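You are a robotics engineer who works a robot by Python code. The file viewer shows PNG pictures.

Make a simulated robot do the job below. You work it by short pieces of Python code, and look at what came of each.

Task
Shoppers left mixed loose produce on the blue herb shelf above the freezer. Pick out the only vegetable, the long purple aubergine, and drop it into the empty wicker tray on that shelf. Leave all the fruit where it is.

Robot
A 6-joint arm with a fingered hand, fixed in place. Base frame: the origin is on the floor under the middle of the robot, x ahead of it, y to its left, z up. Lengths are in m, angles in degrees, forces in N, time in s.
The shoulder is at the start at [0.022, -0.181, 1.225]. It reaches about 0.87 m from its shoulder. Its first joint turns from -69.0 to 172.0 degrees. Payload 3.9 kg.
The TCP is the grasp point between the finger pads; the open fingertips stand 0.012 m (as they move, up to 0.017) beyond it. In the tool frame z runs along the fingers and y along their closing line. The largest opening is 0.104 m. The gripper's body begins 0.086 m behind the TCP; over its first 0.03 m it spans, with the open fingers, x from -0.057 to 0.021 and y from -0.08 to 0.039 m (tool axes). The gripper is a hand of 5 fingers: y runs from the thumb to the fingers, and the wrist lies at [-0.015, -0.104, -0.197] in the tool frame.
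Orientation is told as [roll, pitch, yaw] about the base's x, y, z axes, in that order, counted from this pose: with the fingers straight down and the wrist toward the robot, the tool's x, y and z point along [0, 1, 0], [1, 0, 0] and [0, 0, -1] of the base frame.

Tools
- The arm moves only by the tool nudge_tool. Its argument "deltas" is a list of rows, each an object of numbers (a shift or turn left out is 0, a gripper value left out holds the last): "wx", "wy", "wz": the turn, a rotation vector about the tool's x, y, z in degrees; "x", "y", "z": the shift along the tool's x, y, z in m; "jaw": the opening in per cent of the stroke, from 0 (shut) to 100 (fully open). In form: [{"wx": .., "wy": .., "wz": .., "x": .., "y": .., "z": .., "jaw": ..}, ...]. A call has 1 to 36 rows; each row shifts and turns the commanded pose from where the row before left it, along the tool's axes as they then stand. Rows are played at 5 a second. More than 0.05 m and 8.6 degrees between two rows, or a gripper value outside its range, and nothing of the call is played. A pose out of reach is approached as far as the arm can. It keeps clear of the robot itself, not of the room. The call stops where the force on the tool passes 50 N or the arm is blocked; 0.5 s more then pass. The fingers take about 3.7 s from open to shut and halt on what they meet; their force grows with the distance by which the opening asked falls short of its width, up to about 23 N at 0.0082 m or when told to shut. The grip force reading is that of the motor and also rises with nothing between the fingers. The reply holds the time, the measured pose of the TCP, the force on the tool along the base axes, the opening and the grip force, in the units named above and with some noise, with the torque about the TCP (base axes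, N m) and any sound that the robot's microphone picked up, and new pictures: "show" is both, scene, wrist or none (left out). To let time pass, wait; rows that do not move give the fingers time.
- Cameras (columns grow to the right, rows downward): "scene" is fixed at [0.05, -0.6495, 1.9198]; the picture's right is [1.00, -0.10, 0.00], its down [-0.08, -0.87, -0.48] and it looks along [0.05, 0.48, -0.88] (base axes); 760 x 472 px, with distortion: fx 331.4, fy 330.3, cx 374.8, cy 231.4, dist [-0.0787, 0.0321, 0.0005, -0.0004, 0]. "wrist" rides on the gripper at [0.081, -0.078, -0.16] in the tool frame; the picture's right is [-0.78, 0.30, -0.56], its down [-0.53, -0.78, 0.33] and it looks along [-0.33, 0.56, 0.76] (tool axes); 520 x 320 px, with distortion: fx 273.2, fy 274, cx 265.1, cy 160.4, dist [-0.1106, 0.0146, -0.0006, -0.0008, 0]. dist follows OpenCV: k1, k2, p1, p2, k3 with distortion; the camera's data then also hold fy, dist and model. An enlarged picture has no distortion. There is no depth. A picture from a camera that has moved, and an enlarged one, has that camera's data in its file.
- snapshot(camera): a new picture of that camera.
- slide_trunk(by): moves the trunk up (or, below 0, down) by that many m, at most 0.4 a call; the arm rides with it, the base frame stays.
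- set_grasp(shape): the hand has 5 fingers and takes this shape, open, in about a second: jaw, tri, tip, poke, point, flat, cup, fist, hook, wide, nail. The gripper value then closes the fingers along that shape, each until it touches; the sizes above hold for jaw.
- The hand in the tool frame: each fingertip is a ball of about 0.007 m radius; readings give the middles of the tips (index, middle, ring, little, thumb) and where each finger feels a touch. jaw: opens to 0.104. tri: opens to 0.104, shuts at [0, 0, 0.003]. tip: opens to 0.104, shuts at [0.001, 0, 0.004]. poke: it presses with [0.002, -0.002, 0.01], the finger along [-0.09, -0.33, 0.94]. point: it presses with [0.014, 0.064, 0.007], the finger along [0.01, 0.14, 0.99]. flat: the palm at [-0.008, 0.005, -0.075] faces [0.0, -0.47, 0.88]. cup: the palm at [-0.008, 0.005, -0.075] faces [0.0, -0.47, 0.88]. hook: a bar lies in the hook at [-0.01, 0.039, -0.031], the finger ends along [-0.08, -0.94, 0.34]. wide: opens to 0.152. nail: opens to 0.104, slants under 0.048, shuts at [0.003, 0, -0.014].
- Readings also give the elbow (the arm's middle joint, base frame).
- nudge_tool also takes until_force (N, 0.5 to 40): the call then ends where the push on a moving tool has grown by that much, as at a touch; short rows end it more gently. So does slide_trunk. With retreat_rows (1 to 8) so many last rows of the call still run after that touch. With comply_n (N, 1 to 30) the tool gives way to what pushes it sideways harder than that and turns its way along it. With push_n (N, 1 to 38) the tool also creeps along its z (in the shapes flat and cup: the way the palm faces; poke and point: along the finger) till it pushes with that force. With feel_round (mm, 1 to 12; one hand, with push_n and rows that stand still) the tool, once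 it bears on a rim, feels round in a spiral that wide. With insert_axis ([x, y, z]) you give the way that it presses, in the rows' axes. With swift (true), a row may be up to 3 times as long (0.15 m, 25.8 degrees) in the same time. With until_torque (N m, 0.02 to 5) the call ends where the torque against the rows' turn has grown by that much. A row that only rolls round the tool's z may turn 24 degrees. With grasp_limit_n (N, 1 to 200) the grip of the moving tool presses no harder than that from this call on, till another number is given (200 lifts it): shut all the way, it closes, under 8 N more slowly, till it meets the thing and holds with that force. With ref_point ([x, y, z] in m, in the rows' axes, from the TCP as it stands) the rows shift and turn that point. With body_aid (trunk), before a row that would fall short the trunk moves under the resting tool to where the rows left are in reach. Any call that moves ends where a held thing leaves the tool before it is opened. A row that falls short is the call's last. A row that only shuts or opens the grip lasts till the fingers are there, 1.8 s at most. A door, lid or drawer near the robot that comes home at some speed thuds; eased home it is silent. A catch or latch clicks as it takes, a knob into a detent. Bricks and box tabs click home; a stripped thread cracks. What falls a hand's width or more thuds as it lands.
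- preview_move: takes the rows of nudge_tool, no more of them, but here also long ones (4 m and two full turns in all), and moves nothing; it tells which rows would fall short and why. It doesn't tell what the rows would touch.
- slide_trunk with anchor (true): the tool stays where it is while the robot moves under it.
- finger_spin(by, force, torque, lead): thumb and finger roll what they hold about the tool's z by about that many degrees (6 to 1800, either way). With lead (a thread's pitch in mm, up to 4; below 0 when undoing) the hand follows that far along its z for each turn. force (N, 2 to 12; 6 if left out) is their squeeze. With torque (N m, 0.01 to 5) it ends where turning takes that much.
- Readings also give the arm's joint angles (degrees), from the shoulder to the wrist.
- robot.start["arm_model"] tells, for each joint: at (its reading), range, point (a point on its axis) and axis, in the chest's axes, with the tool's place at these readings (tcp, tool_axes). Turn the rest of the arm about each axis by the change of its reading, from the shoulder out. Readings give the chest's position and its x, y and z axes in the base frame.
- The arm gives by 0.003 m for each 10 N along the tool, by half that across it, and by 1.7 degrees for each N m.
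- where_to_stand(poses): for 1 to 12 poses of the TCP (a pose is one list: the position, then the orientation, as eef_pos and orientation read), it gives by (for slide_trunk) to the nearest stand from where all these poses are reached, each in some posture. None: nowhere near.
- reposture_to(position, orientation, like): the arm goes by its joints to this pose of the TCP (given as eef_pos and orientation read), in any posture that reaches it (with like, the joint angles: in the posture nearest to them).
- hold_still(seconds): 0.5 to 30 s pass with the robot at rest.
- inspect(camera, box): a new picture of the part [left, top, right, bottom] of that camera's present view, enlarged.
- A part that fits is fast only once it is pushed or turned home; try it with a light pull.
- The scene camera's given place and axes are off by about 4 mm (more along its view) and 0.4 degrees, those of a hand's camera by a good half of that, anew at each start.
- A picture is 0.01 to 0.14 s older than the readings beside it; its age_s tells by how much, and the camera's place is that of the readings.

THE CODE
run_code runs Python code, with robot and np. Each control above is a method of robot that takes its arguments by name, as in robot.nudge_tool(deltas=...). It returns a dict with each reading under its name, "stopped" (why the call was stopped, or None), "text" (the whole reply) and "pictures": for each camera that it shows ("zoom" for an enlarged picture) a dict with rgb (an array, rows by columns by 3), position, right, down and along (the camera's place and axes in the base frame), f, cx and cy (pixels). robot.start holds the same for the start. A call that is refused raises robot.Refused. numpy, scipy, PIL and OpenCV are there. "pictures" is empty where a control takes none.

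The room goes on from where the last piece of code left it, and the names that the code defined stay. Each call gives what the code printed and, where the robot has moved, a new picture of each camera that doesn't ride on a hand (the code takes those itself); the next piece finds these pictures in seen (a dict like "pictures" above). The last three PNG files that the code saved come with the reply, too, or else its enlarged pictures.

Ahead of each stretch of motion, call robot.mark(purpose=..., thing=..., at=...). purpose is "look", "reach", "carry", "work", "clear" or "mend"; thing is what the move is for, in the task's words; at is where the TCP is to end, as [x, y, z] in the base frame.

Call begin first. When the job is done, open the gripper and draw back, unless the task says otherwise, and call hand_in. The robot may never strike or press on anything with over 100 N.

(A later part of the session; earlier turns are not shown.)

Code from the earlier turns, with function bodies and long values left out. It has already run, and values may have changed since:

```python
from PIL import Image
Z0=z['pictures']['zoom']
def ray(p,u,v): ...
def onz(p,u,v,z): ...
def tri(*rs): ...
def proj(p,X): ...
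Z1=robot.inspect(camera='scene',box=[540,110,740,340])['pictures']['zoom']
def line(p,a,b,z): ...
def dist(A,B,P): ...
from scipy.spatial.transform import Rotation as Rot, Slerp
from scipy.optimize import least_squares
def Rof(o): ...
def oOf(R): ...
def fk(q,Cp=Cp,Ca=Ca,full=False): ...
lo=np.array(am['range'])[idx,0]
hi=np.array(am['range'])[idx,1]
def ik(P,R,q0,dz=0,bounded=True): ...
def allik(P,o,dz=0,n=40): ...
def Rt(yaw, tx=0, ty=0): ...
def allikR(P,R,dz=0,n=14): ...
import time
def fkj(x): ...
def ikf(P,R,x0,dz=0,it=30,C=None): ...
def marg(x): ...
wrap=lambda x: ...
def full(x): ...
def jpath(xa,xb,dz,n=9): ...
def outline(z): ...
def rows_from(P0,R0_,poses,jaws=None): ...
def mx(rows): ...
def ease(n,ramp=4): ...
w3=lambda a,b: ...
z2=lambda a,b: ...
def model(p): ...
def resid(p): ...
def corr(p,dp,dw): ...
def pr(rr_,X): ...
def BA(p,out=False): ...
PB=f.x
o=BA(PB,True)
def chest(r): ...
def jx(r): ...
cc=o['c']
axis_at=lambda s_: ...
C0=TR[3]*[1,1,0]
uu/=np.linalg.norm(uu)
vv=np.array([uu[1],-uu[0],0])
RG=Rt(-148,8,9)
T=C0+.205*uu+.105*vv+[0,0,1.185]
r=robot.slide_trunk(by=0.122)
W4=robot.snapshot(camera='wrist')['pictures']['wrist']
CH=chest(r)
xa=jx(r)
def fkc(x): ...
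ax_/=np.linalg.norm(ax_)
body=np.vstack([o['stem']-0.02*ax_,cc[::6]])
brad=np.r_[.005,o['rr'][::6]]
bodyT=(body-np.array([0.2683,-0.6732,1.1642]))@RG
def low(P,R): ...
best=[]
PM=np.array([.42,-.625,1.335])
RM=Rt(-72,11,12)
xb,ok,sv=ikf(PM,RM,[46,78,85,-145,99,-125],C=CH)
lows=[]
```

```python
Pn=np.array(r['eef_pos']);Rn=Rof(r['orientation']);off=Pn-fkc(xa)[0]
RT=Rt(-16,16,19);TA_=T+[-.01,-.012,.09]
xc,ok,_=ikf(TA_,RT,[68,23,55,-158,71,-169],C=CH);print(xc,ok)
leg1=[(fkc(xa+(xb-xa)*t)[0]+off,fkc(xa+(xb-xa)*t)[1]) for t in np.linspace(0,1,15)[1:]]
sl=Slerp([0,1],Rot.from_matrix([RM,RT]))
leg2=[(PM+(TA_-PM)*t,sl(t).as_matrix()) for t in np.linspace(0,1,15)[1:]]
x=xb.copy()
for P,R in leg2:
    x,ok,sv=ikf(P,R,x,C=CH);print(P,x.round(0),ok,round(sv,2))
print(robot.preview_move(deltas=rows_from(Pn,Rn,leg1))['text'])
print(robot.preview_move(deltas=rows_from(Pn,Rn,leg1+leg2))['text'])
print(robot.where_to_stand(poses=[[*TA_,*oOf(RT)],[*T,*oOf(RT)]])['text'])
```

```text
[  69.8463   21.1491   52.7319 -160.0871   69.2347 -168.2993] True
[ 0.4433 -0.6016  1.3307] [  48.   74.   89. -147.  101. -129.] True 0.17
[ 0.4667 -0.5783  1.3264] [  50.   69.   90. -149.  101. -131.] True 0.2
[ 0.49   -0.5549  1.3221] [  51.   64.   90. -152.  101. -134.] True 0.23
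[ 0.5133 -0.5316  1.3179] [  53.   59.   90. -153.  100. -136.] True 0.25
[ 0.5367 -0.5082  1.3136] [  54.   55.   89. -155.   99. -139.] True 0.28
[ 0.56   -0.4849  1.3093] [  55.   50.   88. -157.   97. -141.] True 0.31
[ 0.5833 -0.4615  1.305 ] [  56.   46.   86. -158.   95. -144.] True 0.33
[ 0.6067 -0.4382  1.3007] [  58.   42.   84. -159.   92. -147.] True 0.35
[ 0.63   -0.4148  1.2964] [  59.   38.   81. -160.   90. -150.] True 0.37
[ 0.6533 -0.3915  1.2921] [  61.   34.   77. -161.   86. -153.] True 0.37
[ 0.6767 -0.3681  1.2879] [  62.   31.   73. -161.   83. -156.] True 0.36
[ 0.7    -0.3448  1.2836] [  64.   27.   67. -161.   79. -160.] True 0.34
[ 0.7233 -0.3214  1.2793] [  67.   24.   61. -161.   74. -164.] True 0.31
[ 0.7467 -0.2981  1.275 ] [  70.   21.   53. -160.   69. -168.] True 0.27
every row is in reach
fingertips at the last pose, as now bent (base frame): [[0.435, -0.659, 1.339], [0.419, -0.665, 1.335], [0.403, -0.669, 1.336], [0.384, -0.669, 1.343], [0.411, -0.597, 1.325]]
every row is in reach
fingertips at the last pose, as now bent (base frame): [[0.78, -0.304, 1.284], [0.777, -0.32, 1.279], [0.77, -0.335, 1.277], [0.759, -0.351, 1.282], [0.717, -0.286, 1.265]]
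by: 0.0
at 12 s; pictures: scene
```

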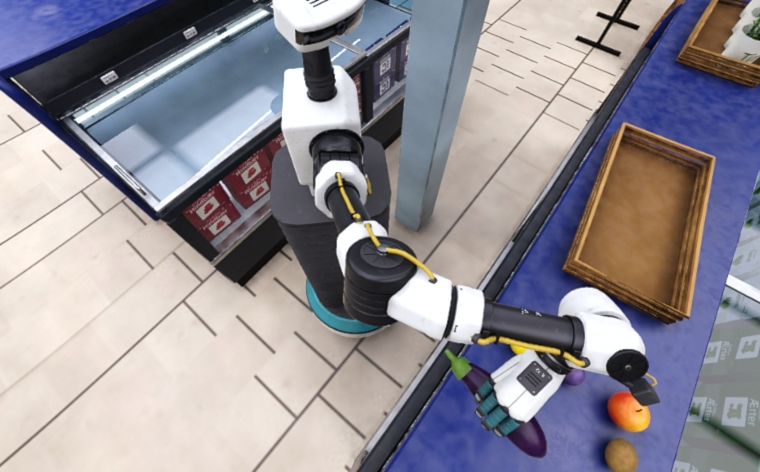

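```python
from scipy.interpolate import CubicSpline
def pv_(poses): return robot.preview_move(deltas=rows_from(Pn,Rn,poses))['text'].split('\n')[0][:170]
st=[(Pn+(TA_-Pn)*t,Rt(-148+132*t,8+8*t,9+10*t)) for t in ease(28)]
print('straight',pv_(st))
def ypar(R):
    f=least_squares(lambda p:Rot.from_matrix(Rt(*p).T@R).as_rotvec(),[oOf(R)[2],8,9]);return f.x
for t in np.linspace(0,1,11):
    x=xa+(xb-xa)*t;P,R,_=fkc(x);print(round(t,1),P,ypar(R).round(1),x.round(0),round(np.linalg.det(fkj(x)[2]),4))
for d in ([0,0,.003],[0,0,-.003],[.003,0,0],[-.003,0,0],[0,0,.008],[.008,0,0]):
    print(d,pv_([(P+np.array(d),R) for P,R in leg1+leg2]))
```

```text
straight would fall short: row 14, 15, 16, 17, 18, 19, 20, 21, 23 (row 14: joint 2 at its end (1 is at the shoulder); short by 0.014 m and 3.0 degrees; another posture of the arm 
0.0 [ 0.2699 -0.67    1.2872] [-148.     8.2    8.9] [ -10.  117.   68. -104.  111.  -56.] -0.4753
0.1 [ 0.2723 -0.6731  1.2797] [-141.5    5.6    6.6] [  -4.  113.   70. -108.  110.  -63.] -0.396
0.2 [ 0.2785 -0.6742  1.2729] [-134.4    3.1    5.1] [   1.  109.   72. -112.  109.  -70.] -0.3128
0.3 [ 0.2884 -0.6734  1.2677] [-127.     0.9    4.6] [   7.  105.   74. -116.  108.  -77.] -0.2271
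0.4 [ 0.3017 -0.6707  1.2649] [-119.3   -0.6    4.8] [  12.  101.   76. -120.  107.  -84.] -0.1401
0.5 [ 0.318  -0.6664  1.2652] [-111.4   -1.4    5.7] [  18.   98.   78. -124.  105.  -91.] -0.0531
0.6 [ 0.3366 -0.6607  1.2695] [-103.4   -1.1    7. ] [  23.   94.   80. -128.  104.  -98.] 0.0327
0.7 [ 0.357  -0.6535  1.2781] [-95.3   0.2   8.6] [  29.   90.   82. -132.  103. -105.] 0.1161
0.8 [ 0.3784 -0.6451  1.2918] [-87.4   2.7  10.1] [  34.   86.   84. -136.  102. -112.] 0.196
0.9 [ 0.3997 -0.6356  1.3106] [-79.6   6.3  11.3] [  40.   83.   86. -140.  101. -119.] 0.2715
1.0 [ 0.42  -0.625  1.335] [-72.  11.  12.] [  45.   79.   87. -144.  100. -126.] 0.3417
[0, 0, 0.003] would fall short: row 24, 25, 26, 27, 28 (row 24: joint 2 at its end (1 is at the shoulder); short by 0.013 m and 1.0 degrees; another posture of the arm reaches the last
[0, 0, -0.003] every row is in reach
[0.003, 0, 0] would fall short: row 24, 25, 26, 27, 28 (row 24: joint 2 at its end (1 is at the shoulder); short by 0.02 m and 2.0 degrees; another posture of the arm reaches the last 
[-0.003, 0, 0] would fall short: row 7 (row 7: the arm can't take that pose from this posture; short by 0.005 m and 3.0 degrees; another posture of the arm reaches the last pose; with b
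[0, 0, 0.008] would fall short: row 24, 25, 26, 27, 28 (row 24: joint 2 at its end (1 is at the shoulder); short by 0.017 m and 2.0 degrees; another posture of the arm reaches the last
[0.008, 0, 0] would fall short: row 24, 25, 26, 27, 28 (row 24: joint 2 at its end (1 is at the shoulder); short by 0.023 m and 2.0 degrees; another posture of the arm reaches the last
at 12 s; pictures: scene
```

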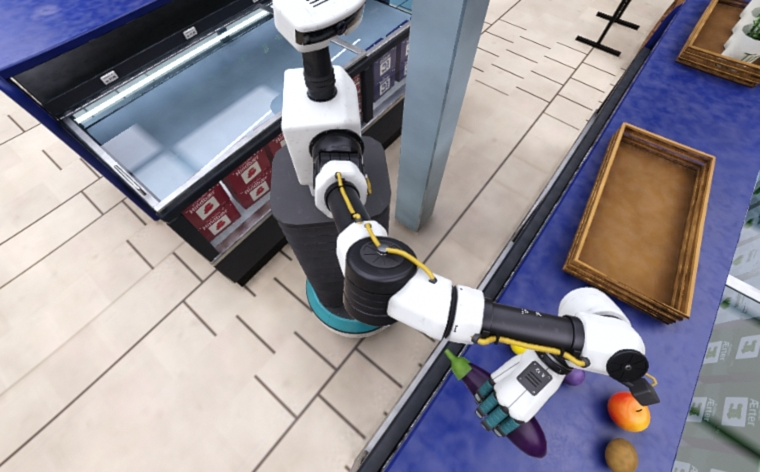

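```python
from scipy.special import comb
NB=7;ts=np.linspace(0,1,33)
def bern(t): return np.array([comb(NB,k)*t**k*(1-t)**(NB-k) for k in range(NB+1)]).T
Bm=bern(ts)
TA_=T+[-.012,-.014,.095]
xc,ok,_=ikf(TA_-off,RT,xc,C=CH)
def ctrl(p): return np.vstack([xa,p.reshape(-1,6),xc])
def cost(p):
    X=Bm@ctrl(p);F=[fkc(x) for x in X];P=np.array([f[0] for f in F])+off;R=np.array([f[1] for f in F])
    dP=np.diff(P,axis=0);dW=Rot.from_matrix(R[1:]@R[:-1].transpose(0,2,1)).as_rotvec()
    lw_=np.array([low(a_,b_) for a_,b_ in zip(P,R)])
    m=np.minimum(X-lo,hi-X)
    return np.concatenate([dP.ravel()*30,dW.ravel()*8,np.diff(dP,axis=0).ravel()*150,np.diff(dW,axis=0).ravel()*40,(P[:,2]-1.292)*15,
        np.minimum(lw_-1.245,0)*60,np.minimum(m-4.5,0).ravel()*.5,np.diff(X,axis=0).ravel()*.03,np.diff(X,2,axis=0).ravel()*.2])
pi=np.array([xa+(xc-xa)*k/NB for k in range(1,NB)]).ravel()
t0=time.time();f=least_squares(cost,pi,max_nfev=40);print(f.cost,time.time()-t0);CP=ctrl(f.x)
for t in np.linspace(0,1,21):
    x=bern(t)@CP;P,R,ps=fkc(x);print(round(t,2),(P+off).round(3),ypar(R).round(0),x.round(0),round(np.linalg.det(fkj(x)[2]),2),round(low(P+off,R),3),ps[2].round(2))
from scipy.optimize import brentq
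dt_=lambda x:np.linalg.det(fkj(x)[2])
tf=brentq(lambda t:dt_(bern(t)@CP),0,.8);xf=bern(tf)@CP
Uj,Sj,Vj=np.linalg.svd(fkj(xf)[2]);nv=Vj[-1];g=np.array([(dt_(xf+np.eye(6)[i]*.1)-dt_(xf))/.1 for i in range(6)])
dq=(bern(tf+.01)@CP-xf)/.01
print('fold',tf,'null',nv,'normal',Uj[:,-1],'g.dq',g@dq,'perp part',g@(dq-nv*(nv@dq)))
```

```text
11.99508805654841 1.2322239875793457
0.0 [ 0.269 -0.673  1.284] [-148.    8.    9.] [ -10.  117.   68. -104.  111.  -56.] -0.48 1.256 [ 0.07 -0.48  1.49]
0.05 [ 0.283 -0.66   1.287] [-140.    6.   11.] [  -3.  114.   75. -108.  110.  -57.] -0.41 1.258 [ 0.05 -0.49  1.48]
0.1 [ 0.298 -0.646  1.288] [-133.    5.   13.] [   3.  111.   82. -112.  109.  -60.] -0.33 1.259 [ 0.03 -0.49  1.47]
0.15 [ 0.313 -0.632  1.289] [-125.    4.   15.] [   9.  108.   87. -116.  108.  -63.] -0.23 1.258 [ 0.02 -0.5   1.45]
0.2 [ 0.33  -0.617  1.29 ] [-118.    3.   17.] [  15.  104.   92. -120.  108.  -67.] -0.14 1.257 [ 0.02 -0.51  1.43]
0.25 [ 0.349 -0.601  1.29 ] [-110.    3.   19.] [  20.   99.   96. -125.  107.  -72.] -0.04 1.254 [ 0.02 -0.51  1.41]
0.3 [ 0.369 -0.585  1.291] [-103.    3.   21.] [  25.   94.   99. -129.  107.  -77.] 0.05 1.251 [ 0.03 -0.52  1.38]
0.35 [ 0.391 -0.568  1.291] [-96.   3.  22.] [  30.   88.  101. -133.  107.  -83.] 0.14 1.249 [ 0.04 -0.52  1.35]
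0.4 [ 0.415 -0.55   1.291] [-89.   4.  24.] [  34.   82.  102. -137.  106.  -89.] 0.23 1.247 [ 0.06 -0.51  1.33]
0.45 [ 0.44  -0.532  1.292] [-82.   5.  25.] [  37.   77.  102. -140.  105.  -95.] 0.32 1.246 [ 0.08 -0.51  1.3 ]
0.5 [ 0.466 -0.513  1.292] [-75.   6.  25.] [  41.   71.  102. -144.  104. -102.] 0.4 1.245 [ 0.11 -0.5   1.28]
0.55 [ 0.493 -0.494  1.293] [-69.   7.  26.] [  44.   65.  101. -147.  102. -109.] 0.49 1.245 [ 0.13 -0.48  1.27]
0.6 [ 0.52  -0.474  1.293] [-62.   8.  26.] [  46.   59.   99. -149.  100. -116.] 0.58 1.245 [ 0.16 -0.47  1.25]
0.65 [ 0.548 -0.454  1.293] [-56.   9.  26.] [  49.   53.   96. -152.   98. -122.] 0.67 1.245 [ 0.18 -0.45  1.24]
0.7 [ 0.576 -0.434  1.292] [-49.  10.  26.] [  51.   48.   92. -154.   95. -129.] 0.76 1.246 [ 0.2  -0.43  1.23]
0.75 [ 0.605 -0.413  1.292] [-43.  11.  25.] [  54.   43.   88. -155.   92. -136.] 0.85 1.246 [ 0.23 -0.41  1.23]
0.8 [ 0.633 -0.392  1.291] [-37.  12.  24.] [  57.   38.   83. -157.   88. -142.] 0.93 1.247 [ 0.25 -0.39  1.23]
0.85 [ 0.662 -0.37   1.289] [-32.  13.  23.] [  60.   33.   77. -158.   84. -149.] 1.0 1.247 [ 0.27 -0.37  1.23]
0.9 [ 0.69  -0.347  1.287] [-26.  14.  22.] [  63.   29.   70. -159.   80. -155.] 1.03 1.247 [ 0.28 -0.34  1.24]
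0.95 [ 0.718 -0.324  1.284] [-21.  15.  21.] [  66.   25.   62. -159.   75. -162.] 1.03 1.247 [ 0.3  -0.32  1.26]
1.0 [ 0.745 -0.3    1.28 ] [-16.  16.  19.] [  71.   21.   53. -160.   70. -168.] 0.95 1.246 [ 0.31 -0.3   1.27]
fold 0.2705910491559135 null [-0.475   0.4751 -0.0665  0.5059 -0.4314  0.3198] normal [-0.7624 -0.1604 -0.3056 -0.0293 -0.4399  0.3244] g.dq 1.8845669831505543 perp part 0.4052869964177391
at 12 s; pictures: none, as the robot has not moved
```

```python
nrm=CH[1]@Uj[:3,-1];nrm/=np.linalg.norm(nrm)
if nrm[0]>0:nrm=-nrm
def carry(tt,d):
    out=[]
    for t in tt:
        P,R,_=fkc(bern(t)@CP);out.append((P+off+nrm*d*np.exp(-((t-tf)/.16)**2),R))
    return out
def code(txt):
    if txt.startswith('every'):return 'OK'
    return 'up' if 'joint 2 at' in txt else 'sh'+txt.split('row ')[1][:2]
grids={'28':ease(28,3),'30':ease(30,3),'32':ease(32,3),'fine':np.r_[.06,.12,np.linspace(.16,.42,22),np.linspace(.48,1,10)]}
for d in np.arange(-.004,.0081,.001):
    print(round(d,4),{k:code(pv_(carry(tt,d))) for k,tt in grids.items()})
```

```text
-0.004 {'28': 'up', '30': 'up', '32': 'up', 'fine': 'up'}
-0.003 {'28': 'up', '30': 'up', '32': 'up', 'fine': 'up'}
-0.002 {'28': 'OK', '30': 'up', '32': 'up', 'fine': 'OK'}
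-0.001 {'28': 'OK', '30': 'OK', '32': 'OK', 'fine': 'OK'}
0.0 {'28': 'OK', '30': 'OK', '32': 'OK', 'fine': 'OK'}
0.001 {'28': 'sh7 ', '30': 'sh9 ', '32': 'sh9 ', 'fine': 'sh11'}
0.002 {'28': 'sh7 ', '30': 'OK', '32': 'sh8 ', 'fine': 'sh9,'}
0.003 {'28': 'sh7 ', '30': 'sh7 ', '32': 'sh8 ', 'fine': 'sh8,'}
0.004 {'28': 'sh7 ', '30': 'sh7 ', '32': 'sh8 ', 'fine': 'sh8,'}
0.005 {'28': 'sh7 ', '30': 'sh7 ', '32': 'sh8 ', 'fine': 'sh7,'}
0.006 {'28': 'sh6,', '30': 'sh7 ', '32': 'sh7,', 'fine': 'sh7,'}
0.007 {'28': 'sh6,', '30': 'sh7 ', '32': 'sh7,', 'fine': 'sh6,'}
0.008 {'28': 'sh6,', '30': 'sh7 ', '32': 'sh7,', 'fine': 'sh5,'}
at 12 s; pictures: scene
```

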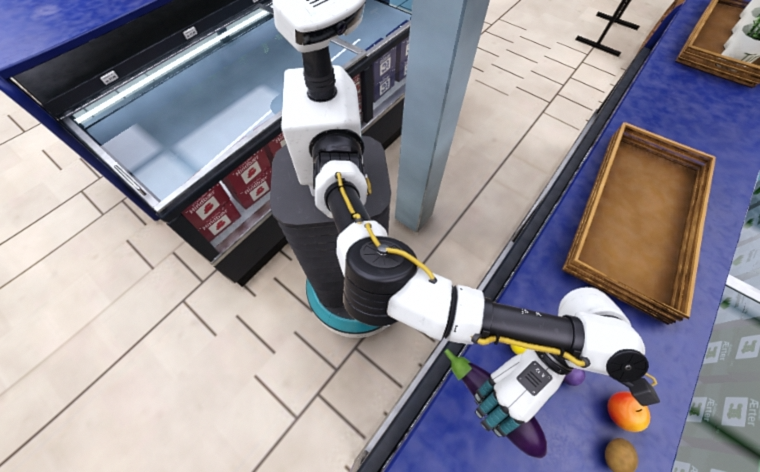

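```python
path=carry(ease(28,3),-.0006);rows=rows_from(Pn,Rn,path);print(mx(rows),pv_(path))
if pv_(path).startswith('every'):
    robot.mark(purpose='carry',thing='aubergine',at=T.tolist())
    r=robot.nudge_tool(deltas=rows[:12]);print(r['text']);cmd=path[11]
    if r['stopped'] is None and r['joint angles'][1]<90 and r['gripper_width']>.045:
        pv=robot.preview_move(deltas=rows[12:])['text'];print(pv)
        if pv.startswith('every'):
            r=robot.nudge_tool(deltas=rows[12:]);print(r['text']);cmd=path[-1]
    W5=robot.snapshot(camera='wrist')['pictures']['wrist'];Image.fromarray(W5['rgb']).resize((1560,960),Image.LANCZOS).save('w5.png')
```

```text
(np.float64(0.027972993774441787), np.float64(6.447034504662826)) every row is in reach
time: 15.2
eef_pos: [0.4258, -0.5434, 1.2934]
orientation: [24.1, -3.8, -87.4]
force: [-0.8, -0.4, -2.3]
ft_torque: [0.02, -0.03, -0.04]
gripper_width: 0.0517
grip_force: 18.3
shape: jaw
fingertips: [[0.0061, 0.0343, 0.0036], [-0.0109, 0.0363, 0.004], [-0.0269, 0.0351, 0.0004], [-0.0419, 0.0302, -0.012], [0.0009, -0.0331, 0.0031]]
touch: [[0.0063, 0.0304, 0.0051], [-0.0115, 0.0315, 0.0051], [-0.0271, 0.0302, 0.0015], [-0.0423, 0.0268, -0.0105], [0.0013, -0.028, 0.0022]]
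joint angles: [5.5, 113.5, 0.0, 98.9, -110.3, 76.2, -72.1]
elbow: [0.0296, -0.4861, 1.4836]
joints allow a turn about the tool's z of: [210.0, 0.0]
trunk travel left (down, up): [-0.452, 0.006]
chest position: [-0.0298, -0.0069, 1.3478]
chest axes: [[1.0, 0.0, -0.0005], [0.0, 1.0, 0.0045], [0.0005, -0.0045, 1.0]]
at 15 s; pictures: scene, w5.png
```

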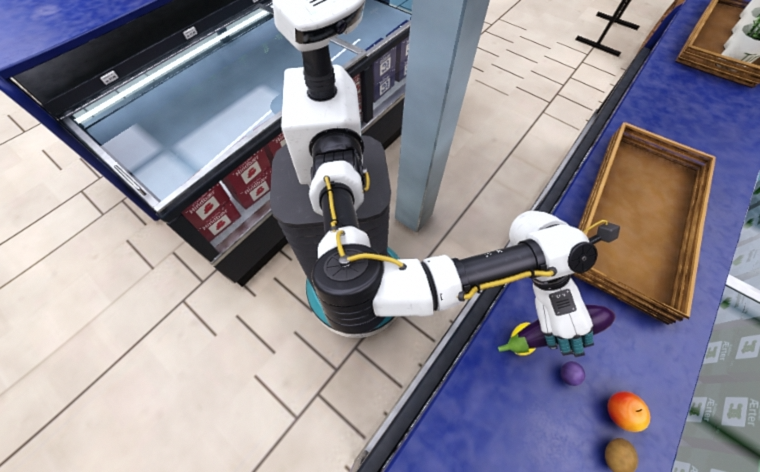

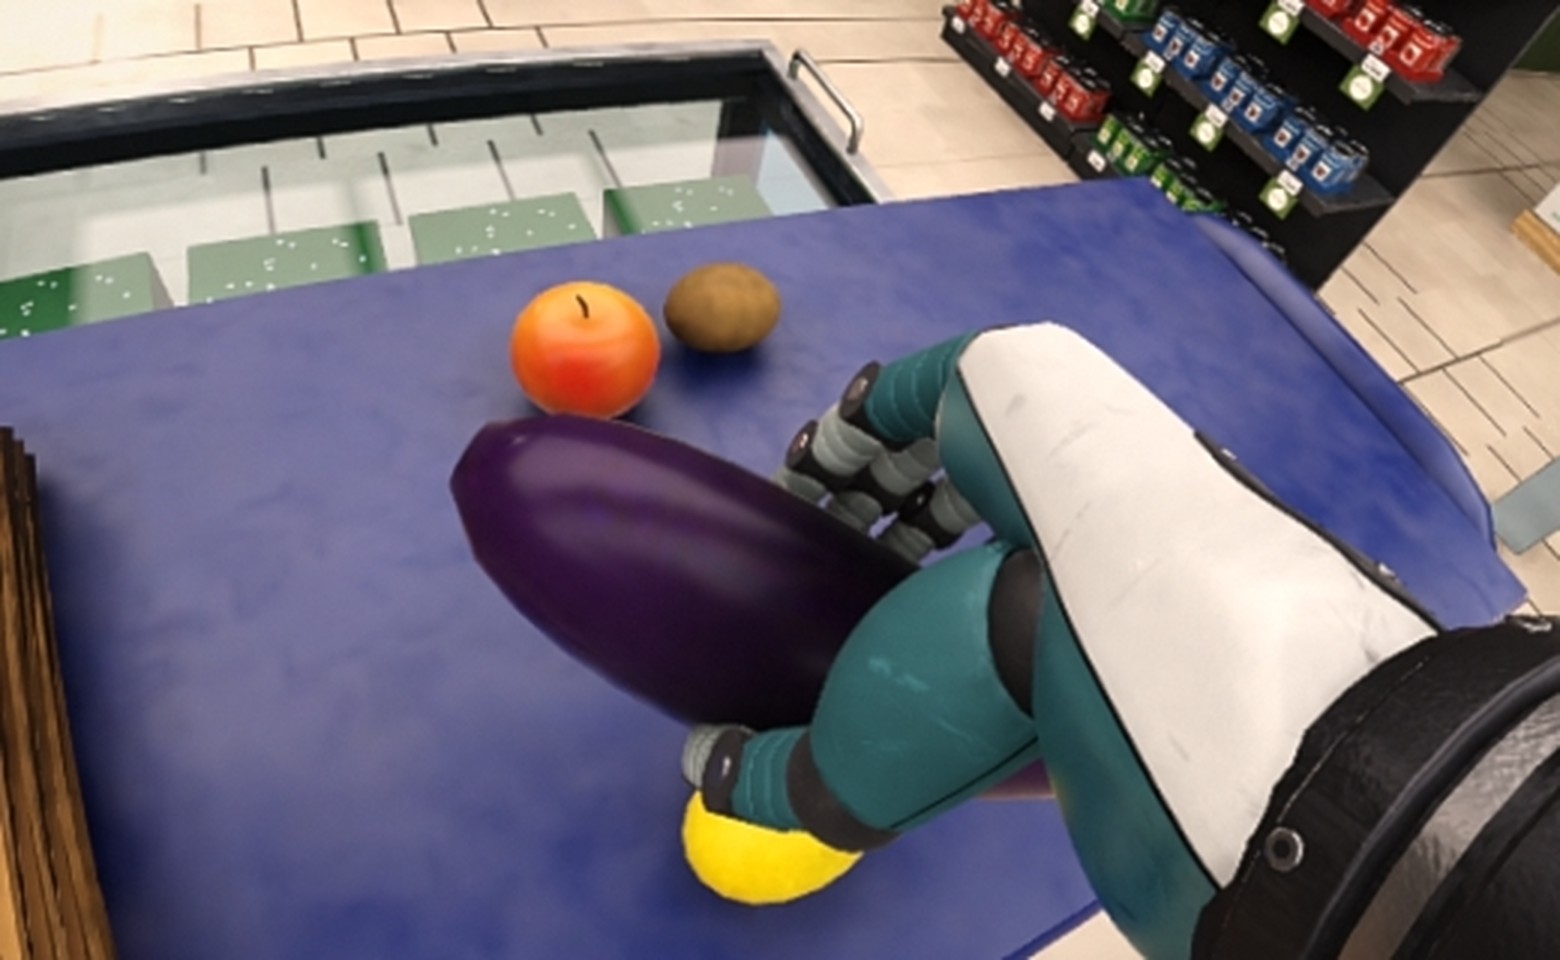

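```python
CH=chest(r);xa=jx(r);Pn=np.array(r['eef_pos']);Rn=Rof(r['orientation']);off=Pn-fkc(xa)[0];print(off,cmd[0],oOf(cmd[1]))
print(robot.preview_move(deltas=rows[12:])['text'])
best=[]
for X,Y in ((.44,-.53),(.47,-.51),(.47,-.54),(.50,-.49),(.50,-.52),(.53,-.47),(.53,-.5)):
  for Z in (1.30,1.32):
   for yaw in (-80,-70,-60,-50,-40):
    for tx,ty in ((4,24),(8,24),(8,18),(14,22),(4,16)):
        xb,ok,sv=ikf([X,Y,Z],Rt(yaw,tx,ty),[45,70,100,-145,100,-110],C=CH)
        if ok and dt_(xb)>.2 and marg(xb)>8:
            zs=min(low(*fkc(xa+(xb-xa)*t)[:2]) for t in np.linspace(0,1,9))
            best.append((round(float(zs),3),X,Y,Z,yaw,tx,ty,xb.round(0),round(float(sv),2)))
best.sort(key=lambda b:-b[0]);print(len(best))
for b in best[:25]:print(b)
w5=corr(W5,PB[6:9],PB[9:12]);z0c=corr(Z0,PB[:3],PB[3:6])
print('apple',tri(ray(w5,*w3(586,352)),ray(z0c,620,309)),'kiwi',tri(ray(w5,*w3(722,307)),ray(z0c,601,430)),'lemon',tri(ray(w5,*w3(772,822)),ray(z0c,330.5,106)))
```

```text
[ 0.0004 -0.0038 -0.0014] [ 0.4265 -0.5421  1.2918] [ 24.1221  -3.7097 -87.502 ]
would fall short: row 11, 12, 13, 14, 15, 16 (row 11: joint 2 at its end (1 is at the shoulder); short by 0.008 m and 1.0 degrees; another posture of the arm reaches the last pose; with body_aid the robot looks for a place from which the rows are in reach)
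fingertips at the last pose, as now bent (base frame): [[0.778, -0.305, 1.29], [0.775, -0.321, 1.284], [0.768, -0.336, 1.283], [0.757, -0.351, 1.288], [0.715, -0.287, 1.271]]
171
(1.249, 0.44, -0.53, 1.3, -70, 8, 18, array([  38.,   78.,  101., -138.,  101., -109.]), 0.13)
(1.249, 0.44, -0.53, 1.3, -70, 4, 16, array([  42.,   74.,   97., -139.,  106., -115.]), 0.16)
(1.249, 0.44, -0.53, 1.3, -60, 4, 16, array([  36.,   82.,   95., -126.,   93., -119.]), 0.1)
(1.249, 0.44, -0.53, 1.32, -70, 4, 24, array([  36.,   84.,   98., -127.,   94., -105.]), 0.09)
(1.249, 0.44, -0.53, 1.32, -70, 8, 18, array([  44.,   74.,  100., -141.,  106., -113.]), 0.16)
(1.249, 0.44, -0.53, 1.32, -70, 14, 22, array([  36.,   81.,  105., -139.,   98., -102.]), 0.11)
(1.249, 0.44, -0.53, 1.32, -60, 4, 16, array([  43.,   77.,   94., -130.,  100., -124.]), 0.13)
(1.249, 0.47, -0.51, 1.3, -60, 8, 18, array([  42.,   71.,   98., -138.,   99., -119.]), 0.18)
(1.249, 0.47, -0.51, 1.3, -60, 4, 16, array([  46.,   68.,   95., -140.,  103., -125.]), 0.2)
(1.249, 0.47, -0.51, 1.3, -50, 8, 18, array([  36.,   78.,   95., -126.,   87., -125.]), 0.13)
(1.249, 0.47, -0.51, 1.3, -50, 4, 16, array([  43.,   72.,   92., -130.,   95., -132.]), 0.17)
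(1.249, 0.47, -0.51, 1.3, -40, 4, 16, array([  40.,   75.,   88., -120.,   88., -141.]), 0.14)
(1.249, 0.47, -0.51, 1.32, -70, 4, 24, array([  47.,   68.,   97., -142.,  105., -112.]), 0.19)
(1.249, 0.47, -0.51, 1.32, -70, 8, 24, array([  46.,   69.,  101., -145.,  105., -110.]), 0.19)
(1.249, 0.47, -0.51, 1.32, -60, 4, 24, array([  43.,   74.,   94., -130.,   95., -118.]), 0.15)
(1.249, 0.47, -0.51, 1.32, -60, 8, 24, array([  40.,   76.,   98., -132.,   93., -114.]), 0.14)
(1.249, 0.47, -0.51, 1.32, -60, 8, 18, array([  47.,   69.,   97., -141.,  102., -123.]), 0.19)
(1.249, 0.47, -0.51, 1.32, -60, 14, 22, array([  39.,   75.,  103., -139.,   94., -112.]), 0.15)
(1.249, 0.47, -0.51, 1.32, -60, 4, 16, array([  51.,   65.,   93., -143.,  107., -128.]), 0.21)
(1.249, 0.47, -0.51, 1.32, -50, 4, 24, array([  38.,   79.,   90., -119.,   85., -126.]), 0.11)
(1.249, 0.47, -0.51, 1.32, -50, 8, 18, array([  43.,   74.,   94., -129.,   92., -129.]), 0.15)
(1.249, 0.47, -0.51, 1.32, -50, 4, 16, array([  48.,   69.,   90., -133.,   99., -135.]), 0.19)
(1.249, 0.47, -0.51, 1.32, -40, 8, 18, array([  38.,   79.,   90., -118.,   83., -137.]), 0.11)
(1.249, 0.47, -0.51, 1.32, -40, 4, 16, array([  46.,   72.,   87., -123.,   93., -144.]), 0.17)
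(1.249, 0.47, -0.54, 1.3, -70, 4, 24, array([  40.,   74.,   94., -137.,   96., -111.]), 0.16)
apple (array([ 0.5592, -0.7074,  1.1652]), [8.522019502571085e-05, 8.522019502574207e-05]) kiwi (array([ 0.5148, -0.78  ,  1.1582]), [0.0007463823721411269, 0.0007463823721413032]) lemon (array([ 0.3945, -0.54  ,  1.1527]), [0.0008217890660079479, 0.0008217890660081996])
at 15 s; pictures: scene
```

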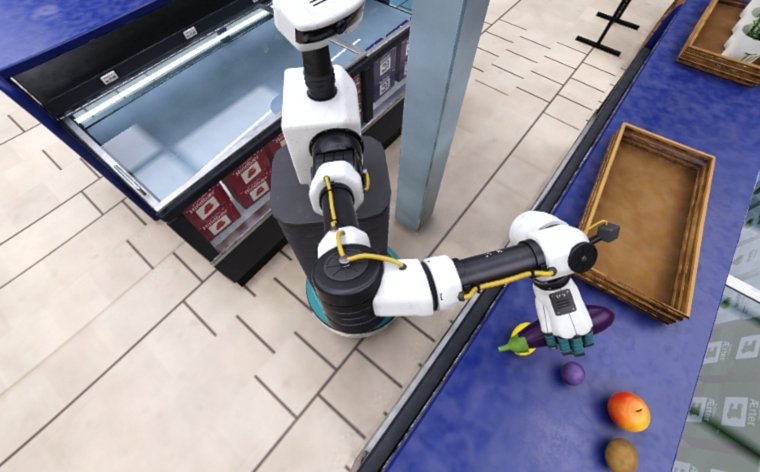

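```python
PM=np.array([.485,-.50,1.315]);RM=Rt(-60,8,20)
xb,ok,sv=ikf(PM,RM,[46,70,98,-141,102,-120],C=CH);print(xb,ok,sv)
lows=[]
for t in np.linspace(0,1,9):
    P,R,ps=fkc(xa+(xb-xa)*t);lows.append(low(P,R));print(P,round(lows[-1],3),R[:,2].round(2))
if ok and min(lows)>1.24:
    robot.mark(purpose='carry',thing='aubergine',at=T.tolist())
    try:
        r=robot.reposture_to(position=PM.tolist(),orientation=oOf(RM).tolist(),like=full(xb).tolist());print(r['text']);cmd=(PM,RM)
        W6=robot.snapshot(camera='wrist')['pictures']['wrist'];Image.fromarray(W6['rgb']).resize((1560,960),Image.LANCZOS).save('w6.png')
    except robot.Refused as e: print('refused',e)
```

```text
[  47.291    65.6664   97.2416 -143.3294  101.8756 -121.7991] True 0.20830548517286657
[ 0.4254 -0.5396  1.2948] 1.249 [ 0.41 -0.04 -0.91]
[ 0.4231 -0.5482  1.2951] 1.251 [ 0.41 -0.03 -0.91]
[ 0.4239 -0.5531  1.2943] 1.251 [ 0.4  -0.02 -0.92]
[ 0.4278 -0.554   1.2932] 1.25 [ 0.4  -0.01 -0.92]
[ 0.4349 -0.5511  1.2928] 1.251 [ 0.39 -0.   -0.92]
[ 0.4447 -0.5441  1.294 ] 1.253 [ 0.38  0.01 -0.92]
[ 0.4568 -0.5332  1.2976] 1.258 [ 0.38  0.03 -0.93]
[ 0.4705 -0.5185  1.3045] 1.266 [ 0.37  0.04 -0.93]
[ 0.485 -0.5    1.315] 1.278 [ 0.36  0.05 -0.93]
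time: 16.6
eef_pos: [0.4854, -0.5003, 1.3141]
orientation: [20.2, -7.5, -62.9]
force: [0.0, -0.3, -3.1]
ft_torque: [0.06, -0.01, -0.02]
gripper_width: 0.0517
grip_force: 17.8
shape: jaw
fingertips: [[0.0061, 0.0343, 0.0036], [-0.0109, 0.0363, 0.004], [-0.0269, 0.0351, 0.0004], [-0.0432, 0.0307, -0.0129], [0.0007, -0.0327, 0.0036]]
touch: [[0.0057, 0.0316, 0.0046], [-0.0115, 0.0317, 0.0047], [-0.0264, 0.0301, 0.001], [-0.0432, 0.0256, -0.0103], [0.0013, -0.0278, 0.0017]]
joint angles: [-4.8, 125.5, 0.0, 92.3, -95.3, 52.1, -93.2]
elbow: [0.0553, -0.4489, 1.5377]
trunk travel left (down, up): [-0.452, 0.006]
chest position: [-0.0295, -0.0067, 1.3478]
chest axes: [[1.0, 0.0, -0.0008], [0.0, 1.0, 0.0043], [0.0008, -0.0043, 1.0]]
at 17 s; pictures: scene, w6.png
```

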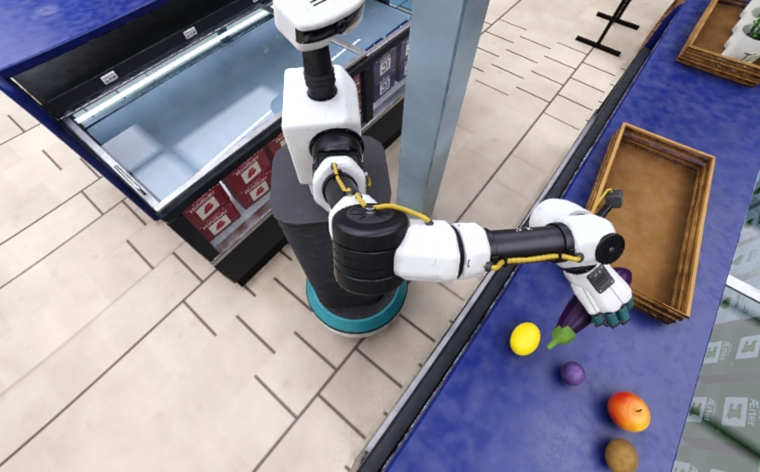

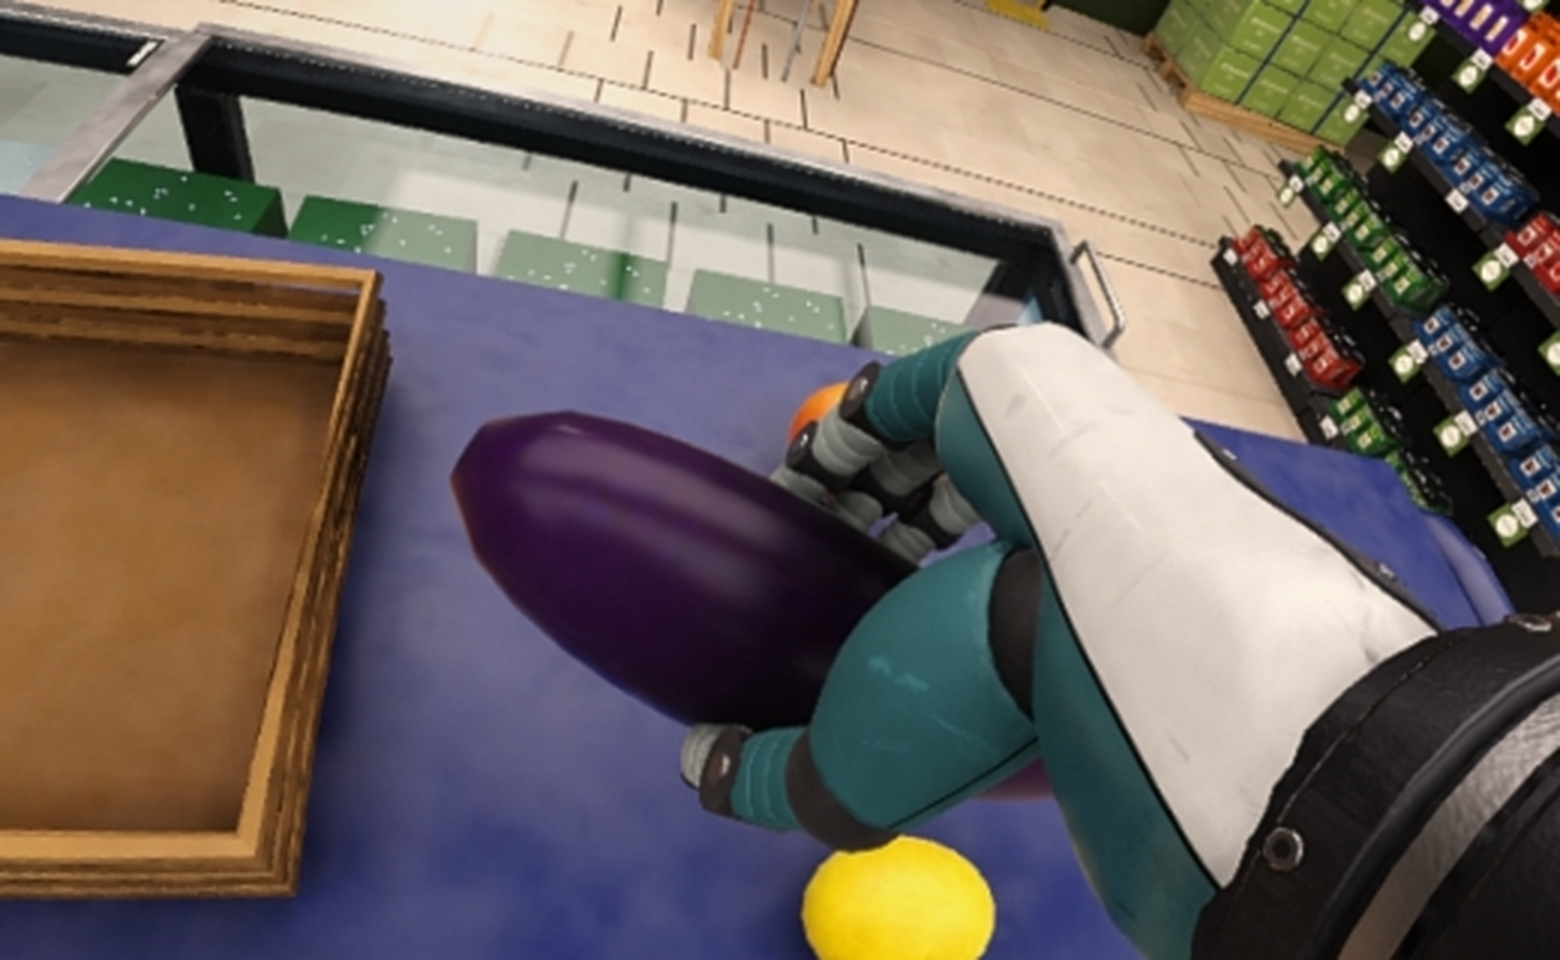

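```python
CH=chest(r);xa=jx(r);Pn=np.array(r['eef_pos']);Rn=Rof(r['orientation']);off=Pn-fkc(xa)[0];print(off)
w6=corr(W6,PB[6:9],PB[9:12]);z1c=corr(Z1,PB[:3],PB[3:6])
print('far corner',tri(ray(w6,*w3(378,270)),ray(z1c,602,428)),'near',tri(ray(w6,*w3(261,855)),ray(z1c,354,308)),'bottom',tri(ray(w6,*w3(296,895)),ray(z1c,331,327)))
from scipy.optimize import minimize
bodyA=np.vstack([bodyT,bodyT[-1]+ (bodyT[-1]-bodyT[-2])*1.0]);bradA=np.r_[brad,.012]
def inside(P,R):
    B=P+bodyA@R.T-C0;u_=B@uu;v_=B@vv
    return np.r_[u_-bradA-.012,v_-bradA-.012,.256-v_-bradA]
def pitch(R): 
    d=R@(bodyT[-1]-bodyT[1]);return np.degrees(np.arcsin(d[2]/np.linalg.norm(d)))
rng=np.random.default_rng(1)
for maxroll,maxp in ((20,12),(30,15),(40,20)):
    out=[]
    for k in range(12):
        x0=np.r_[xa+rng.normal(0,25,6),0];x0[1]=140;x0[:6]=np.clip(x0[:6],lo+1,hi-1)
        def con(x):
            P,R,_=fkc(x[:6]);P=P+off;pt=pitch(R);rl=np.degrees(np.arcsin(R[2,1]))
            return np.r_[(inside(P,R)-x[6]/100)*100,(P[2]-1.175)*100,(1.20-P[2])*100,maxp-pt,maxp+pt,maxroll-rl,maxroll+rl,-R[2,2]*10]
        f=minimize(lambda x:-x[6],x0,constraints={'type':'ineq','fun':con},bounds=[(l_+1,h_-1) if i!=1 else (105,146) for i,(l_,h_) in enumerate(zip(lo,hi))]+[(-50,50)],method='SLSQP',options={'maxiter':200})
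        if f.success: out.append(f.x)
    out.sort(key=lambda x:-x[6])
    for x in out[:2]: P,R,_=fkc(x[:6]);print(maxroll,x.round(1),P,ypar(R).round(0))
def show(xa,xb,n=9):
    A=fkc(xa)[0];B=fkc(xb)[0]
    for t in np.linspace(0,1,n):
        x=xa+(xb-xa)*t;P,R,ps=fkc(x);u=np.clip((P-A)@(B-A)/((B-A)@(B-A)),0,1)
        print('  ',x.round(0),P.round(3),'low %.3f dev %.2f'%(low(P,R),np.linalg.norm(P-A-u*(B-A))),R[:,2].round(2))
xb,ok,_=ikf([.745,-.30,1.30],RT,[71,21,53,-160,70,-168],C=CH);print(ok);show(xa,xb)
xb,ok,_=ikf([.745,-.30,1.30],RT,[78,4,42,-11,-74,15],C=CH);print(ok);show(xa,xb)
```

```text
[-0.0006 -0.0027 -0.0034]
far corner (array([ 0.7531, -0.5453,  1.2063]), [0.0009298675793141673, 0.0009298675793141725]) near (array([ 0.5491, -0.3833,  1.1999]), [0.003698248629964083, 0.003698248629964257]) bottom (array([ 0.5506, -0.3829,  1.1397]), [0.002407281401073199, 0.002407281401073248])
20 [ -56.3  146.    53.6 -133.8  -49.   -97.7   -1.7] [ 0.6219 -0.3956  1.1784] [36. 20. -3.]
20 [ -56.3  146.    53.6 -133.8  -49.   -97.7   -1.7] [ 0.6219 -0.3956  1.1784] [36. 20. -3.]
30 [ -63.7  146.    45.2 -118.1  -53.7 -108.     0.7] [ 0.6561 -0.3898  1.1803] [36. 30. -6.]
30 [ -63.7  146.    45.2 -118.1  -53.7 -108.     0.7] [ 0.6561 -0.3898  1.1803] [36. 30. -6.]
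40 [ -61.5  146.    52.5  -98.1  -46.9 -127.3    2.4] [ 0.6872 -0.3707  1.2034] [ 27.  41. -11.]
40 [ -61.5  146.    52.5  -98.1  -46.9 -127.3    2.4] [ 0.6872 -0.3707  1.2034] [ 27.  41. -11.]
True
   [ -5. 126.  92. -95.  52. -93.] [ 0.486 -0.498  1.317] low 1.280 dev 0.00 [ 0.36  0.05 -0.93]
   [   5.  112.   87. -103.   54. -103.] [ 0.481 -0.56   1.334] low 1.289 dev 0.06 [ 0.45  0.03 -0.89]
   [  15.   99.   82. -112.   57. -112.] [ 0.481 -0.607  1.325] low 1.276 dev 0.11 [ 0.51  0.03 -0.86]
   [  24.   86.   77. -120.   59. -122.] [ 0.496 -0.632  1.299] low 1.245 dev 0.14 [ 0.54  0.06 -0.84]
   [  34.   73.   72. -128.   62. -131.] [ 0.53  -0.627  1.266] low 1.210 dev 0.15 [ 0.54  0.1  -0.84]
   [  44.   60.   67. -136.   64. -140.] [ 0.583 -0.588  1.24 ] low 1.185 dev 0.15 [ 0.51  0.16 -0.85]
   [  54.   47.   61. -144.   66. -150.] [ 0.645 -0.518  1.234] low 1.183 dev 0.14 [ 0.46  0.22 -0.86]
   [  63.   34.   56. -152.   69. -159.] [ 0.704 -0.419  1.254] low 1.209 dev 0.09 [ 0.4   0.25 -0.88]
   [  73.   21.   51. -161.   71. -169.] [ 0.745 -0.3    1.3  ] low 1.266 dev 0.00 [ 0.35  0.22 -0.91]
True
   [ -5. 126.  92. -95.  52. -93.] [ 0.486 -0.498  1.317] low 1.280 dev 0.00 [ 0.36  0.05 -0.93]
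   [  5. 111.  88. -83.  36. -79.] [ 0.535 -0.473  1.395] low 1.272 dev 0.08 [ 0.77  0.46 -0.43]
   [ 15.  96.  84. -70.  20. -65.] [ 0.543 -0.505  1.504] low 1.374 dev 0.19 [0.84 0.44 0.32]
   [ 24.  82.  79. -57.   5. -51.] [ 0.515 -0.59   1.571] low 1.523 dev 0.27 [ 0.57 -0.02  0.82]
   [ 34.  67.  75. -44. -11. -36.] [ 0.493 -0.687  1.552] low 1.499 dev 0.30 [ 0.23 -0.62  0.75]
   [ 43.  52.  70. -32. -27. -22.] [ 0.519 -0.732  1.46 ] low 1.388 dev 0.28 [ 0.12 -0.97  0.2 ]
   [ 53.  38.  66. -19. -43.  -8.] [ 0.6   -0.68   1.353] low 1.290 dev 0.22 [ 0.25 -0.86 -0.44]
   [ 63.  23.  62.  -6. -59.   6.] [ 0.696 -0.525  1.292] low 1.255 dev 0.15 [ 0.41 -0.36 -0.84]
   [ 72.   8.  57.   6. -75.  20.] [ 0.745 -0.3    1.3  ] low 1.266 dev 0.00 [ 0.35  0.22 -0.91]
at 17 s; pictures: none, as the robot has not moved
```

```python
best=[];t0=time.time()
for X,Y in ((.58,-.42),(.60,-.44),(.62,-.40),(.64,-.42),(.66,-.38),(.68,-.40),(.70,-.35)):
  for Z in (1.32,1.35,1.38):
   for yaw in (-40,-32,-25):
    for tx,ty in ((8,20),(14,20),(14,26),(20,20),(20,26),(8,26)):
        Rq=Rt(yaw,tx,ty)
        xb,ok,sv=ikf([X,Y,Z],Rq,[58,45,80,-150,88,-145],C=CH)
        if ok and dt_(xb)>.2 and marg(xb)>9 and xb[4]<88:
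            xu,oku,_=ikf([X,Y,Z],Rq,[-15,140,85,-80,25,-120],C=CH)
            F=[fkc(xa+(xb-xa)*t) for t in np.linspace(0,1,9)]
            zs=min(low(f_[0],f_[1]) for f_ in F);PP=np.array([f_[0] for f_ in F]+[TA_])
            Lp=np.linalg.norm(np.diff(PP,axis=0),axis=1).sum()
            if zs>1.24 and oku and xu[1]>149: best.append((round(float(Lp),3),round(float(zs),3),X,Y,Z,yaw,tx,ty,xb.round(0),xu.round(0)))
best.sort(key=lambda b:b[0]);print(len(best),np.linalg.norm(TA_-Pn))
for b in best[:25]:print(b)
```

```text
0 0.32935958370428453
at 17 s; pictures: none, as the robot has not moved
```

```python
def sols(P,R,n=30):
    out=[];rng=np.random.default_rng(0)
    for _ in range(n):
        x,ok,_s=ikf(P,R,rng.uniform(lo,hi),C=CH,it=40);x=wrap(x)
        if ok and marg(x)>-3 and not any(np.abs(x-u).max()<2 for u in out): out.append(x)
    return out
best=[]
for X,Y in ((.54,-.44),(.54,-.40),(.54,-.36),(.58,-.42),(.58,-.38),(.58,-.34),(.60,-.44),(.62,-.40),(.62,-.36),(.66,-.38),(.68,-.42),(.70,-.35)):
  for Z in (1.32,1.35,1.38):
   for yaw in (-40,-30,-20):
    for tx,ty in ((8,14),(8,20),(14,14),(14,20),(14,26),(20,20)):
        Rq=Rt(yaw,tx,ty)
        xb,ok,sv=ikf([X,Y,Z],Rq,[58,45,80,-150,88,-145],C=CH)
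        if ok and dt_(xb)>.2 and marg(xb)>8 and xb[4]<92:
            F=[fkc(xa+(xb-xa)*t) for t in np.linspace(0,1,9)]
            zs=min(low(f_[0],f_[1]) for f_ in F);PP=np.array([f_[0] for f_ in F]+[TA_])
            Lp=np.linalg.norm(np.diff(PP,axis=0),axis=1).sum()
            if zs>1.228: best.append((round(float(Lp),3),round(float(zs),3),round(float(PP[:-1,2].min()),3),X,Y,Z,yaw,tx,ty,xb.round(0)))
best.sort(key=lambda b:b[0]);print(len(best));t0=time.time();k=0
for i,b in enumerate(best):
    ss_=sols(b[3:6],Rt(*b[6:9]),24);upx=[x for x in ss_ if x[1]>95]
    if not upx or i%15==0:
        print(b,'| others:',[x.round(0).astype(int).tolist() for x in ss_ if np.abs(x-b[9]).max()>3]);k+=1
    if k>35 or time.time()-t0>40:break
```

```text
106
(0.4, 1.262, 1.302, 0.54, -0.44, 1.32, -20, 20, 20, array([  42.,   65.,   91., -122.,   74., -150.])) | others: [[-8, 118, 90, -77, 24, -139], [40, 53, 110, 43, -85, 44], [-5, 111, 112, 57, -32, 85]]
(0.435, 1.249, 1.284, 0.54, -0.44, 1.32, -40, 20, 20, array([  46.,   58.,  101., -146.,   90., -132.])) | others: [[-13, 136, 96, -104, 32, -85], [46, 34, 110, 11, -101, 46], [-11, 121, 117, 45, -47, 118]]
(0.449, 1.245, 1.294, 0.58, -0.42, 1.32, -20, 14, 26, array([  53.,   53.,   80., -127.,   82., -155.])) | others: [[-21, 126, 83, -37, 18, -166], [51, 40, 99, 40, -92, 38], [-18, 129, 103, 80, -13, 83]]
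(0.462, 1.249, 1.29, 0.58, -0.42, 1.32, -20, 14, 20, array([  55.,   50.,   81., -133.,   86., -159.])) | others: [[-21, 129, 82, -44, 20, -160], [54, 36, 98, 33, -96, 32], [-18, 132, 103, 77, -16, 84]]
(0.477, 1.238, 1.286, 0.6, -0.44, 1.32, -40, 14, 26, array([  56.,   47.,   85., -149.,   87., -139.])) | others: [[-25, 138, 79, -71, 21, -111], [55, 30, 94, 13, -95, 45], [-23, 134, 102, 56, -26, 122]]
(0.483, 1.234, 1.285, 0.62, -0.4, 1.32, -20, 14, 26, array([  59.,   44.,   75., -136.,   82., -158.])) | others: [[57, 31, 90, 30, -92, 32]]
(0.495, 1.238, 1.28, 0.62, -0.4, 1.32, -20, 14, 20, array([  61.,   42.,   76., -142.,   86., -162.])) | others: [[-30, 137, 78, -27, 16, -170], [59, 28, 89, 24, -95, 27]]
(0.509, 1.249, 1.3, 0.62, -0.4, 1.35, -20, 14, 26, array([  64.,   43.,   73., -138.,   86., -159.])) | others: [[63, 30, 88, 29, -95, 31]]
(0.517, 1.28, 1.317, 0.6, -0.44, 1.38, -20, 20, 20, array([  65.,   48.,   76., -139.,   85., -163.])) | others: [[-21, 132, 76, -38, 20, -165], [64, 34, 90, 27, -95, 27], [-17, 136, 97, 83, -14, 80]]
(0.545, 1.261, 1.314, 0.62, -0.4, 1.38, -20, 14, 26, array([  69.,   41.,   70., -140.,   89., -161.])) | others: [[68, 28, 84, 27, -98, 30]]
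(0.593, 1.248, 1.305, 0.66, -0.38, 1.38, -20, 14, 26, array([  74.,   35.,   63., -147.,   85., -163.])) | others: [[73, 22, 75, 20, -93, 27]]
(0.606, 1.238, 1.295, 0.68, -0.42, 1.35, -30, 14, 26, array([  72.,   35.,   60., -154.,   80., -158.])) | others: [[-39, 144, 63, -13, 19, -165], [71, 22, 69, 12, -85, 31]]
at 17 s; pictures: none, as the robot has not moved
```

```python
PM=np.array([.555,-.435,1.315]);RM=Rt(-21,19,21)
xb,ok,sv=ikf(PM,RM,[42,65,91,-122,74,-150],C=CH);print(xb,ok,sv);show(xa,xb)
lows=[low(*fkc(xa+(xb-xa)*t)[:2]) for t in np.linspace(0,1,9)]
if ok and min(lows)>1.245:
    robot.mark(purpose='carry',thing='aubergine',at=T.tolist())
    try:
        r=robot.reposture_to(position=PM.tolist(),orientation=oOf(RM).tolist(),like=full(xb).tolist());print(r['text']);cmd=(PM,RM)
        W7=robot.snapshot(camera='wrist')['pictures']['wrist'];Image.fromarray(W7['rgb']).resize((1560,960),Image.LANCZOS).save('w7.png')
    except robot.Refused as e: print('refused',e)
```

```text
[  45.0532   60.5086   89.2122 -125.8592   76.2899 -150.4822] True 0.24874061272853548
   [ -5. 126.  92. -95.  52. -93.] [ 0.486 -0.498  1.317] low 1.280 dev 0.00 [ 0.36  0.05 -0.93]
   [   1.  117.   92.  -99.   55. -100.] [ 0.476 -0.517  1.318] low 1.280 dev 0.02 [ 0.37  0.06 -0.93]
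   [   8.  109.   92. -103.   58. -108.] [ 0.471 -0.528  1.314] low 1.275 dev 0.03 [ 0.38  0.08 -0.92]
   [  14.  101.   91. -107.   61. -115.] [ 0.472 -0.532  1.307] low 1.267 dev 0.04 [ 0.39  0.1  -0.92]
   [  20.   93.   91. -111.   64. -122.] [ 0.479 -0.528  1.301] low 1.260 dev 0.04 [ 0.4   0.13 -0.91]
   [  26.   85.   90. -114.   67. -129.] [ 0.492 -0.516  1.296] low 1.255 dev 0.03 [ 0.4   0.15 -0.9 ]
   [  33.   77.   90. -118.   70. -136.] [ 0.511 -0.497  1.296] low 1.255 dev 0.03 [ 0.41  0.17 -0.9 ]
   [  39.   69.   90. -122.   73. -143.] [ 0.532 -0.469  1.302] low 1.262 dev 0.02 [ 0.42  0.19 -0.89]
   [  45.   61.   89. -126.   76. -150.] [ 0.555 -0.435  1.315] low 1.278 dev 0.00 [ 0.43  0.2  -0.88]
time: 18.8
eef_pos: [0.5552, -0.4341, 1.3144]
orientation: [22.1, -17.5, -27.9]
force: [-1.5, -0.2, -3.3]
ft_torque: [0.0, 0.03, 0.03]
gripper_width: 0.0517
grip_force: 17.7
shape: jaw
fingertips: [[0.0061, 0.0343, 0.0036], [-0.0109, 0.0363, 0.004], [-0.0269, 0.0351, 0.0004], [-0.0418, 0.0326, -0.0124], [0.0007, -0.0327, 0.0036]]
touch: [[0.0065, 0.031, 0.0047], [-0.0113, 0.0302, 0.0047], [-0.0267, 0.0293, 0.0012], -, [0.0015, -0.0284, 0.0022]]
joint angles: [-13.3, 122.8, 0.0, 87.7, -70.2, 20.2, -139.8]
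elbow: [0.0805, -0.4608, 1.5184]
trunk travel left (down, up): [-0.452, 0.006]
chest position: [-0.0278, -0.0058, 1.3491]
chest axes: [[1.0, 0.0, -0.0011], [0.0, 1.0, 0.0043], [0.0011, -0.0043, 1.0]]
at 19 s; pictures: scene, w7.png
```

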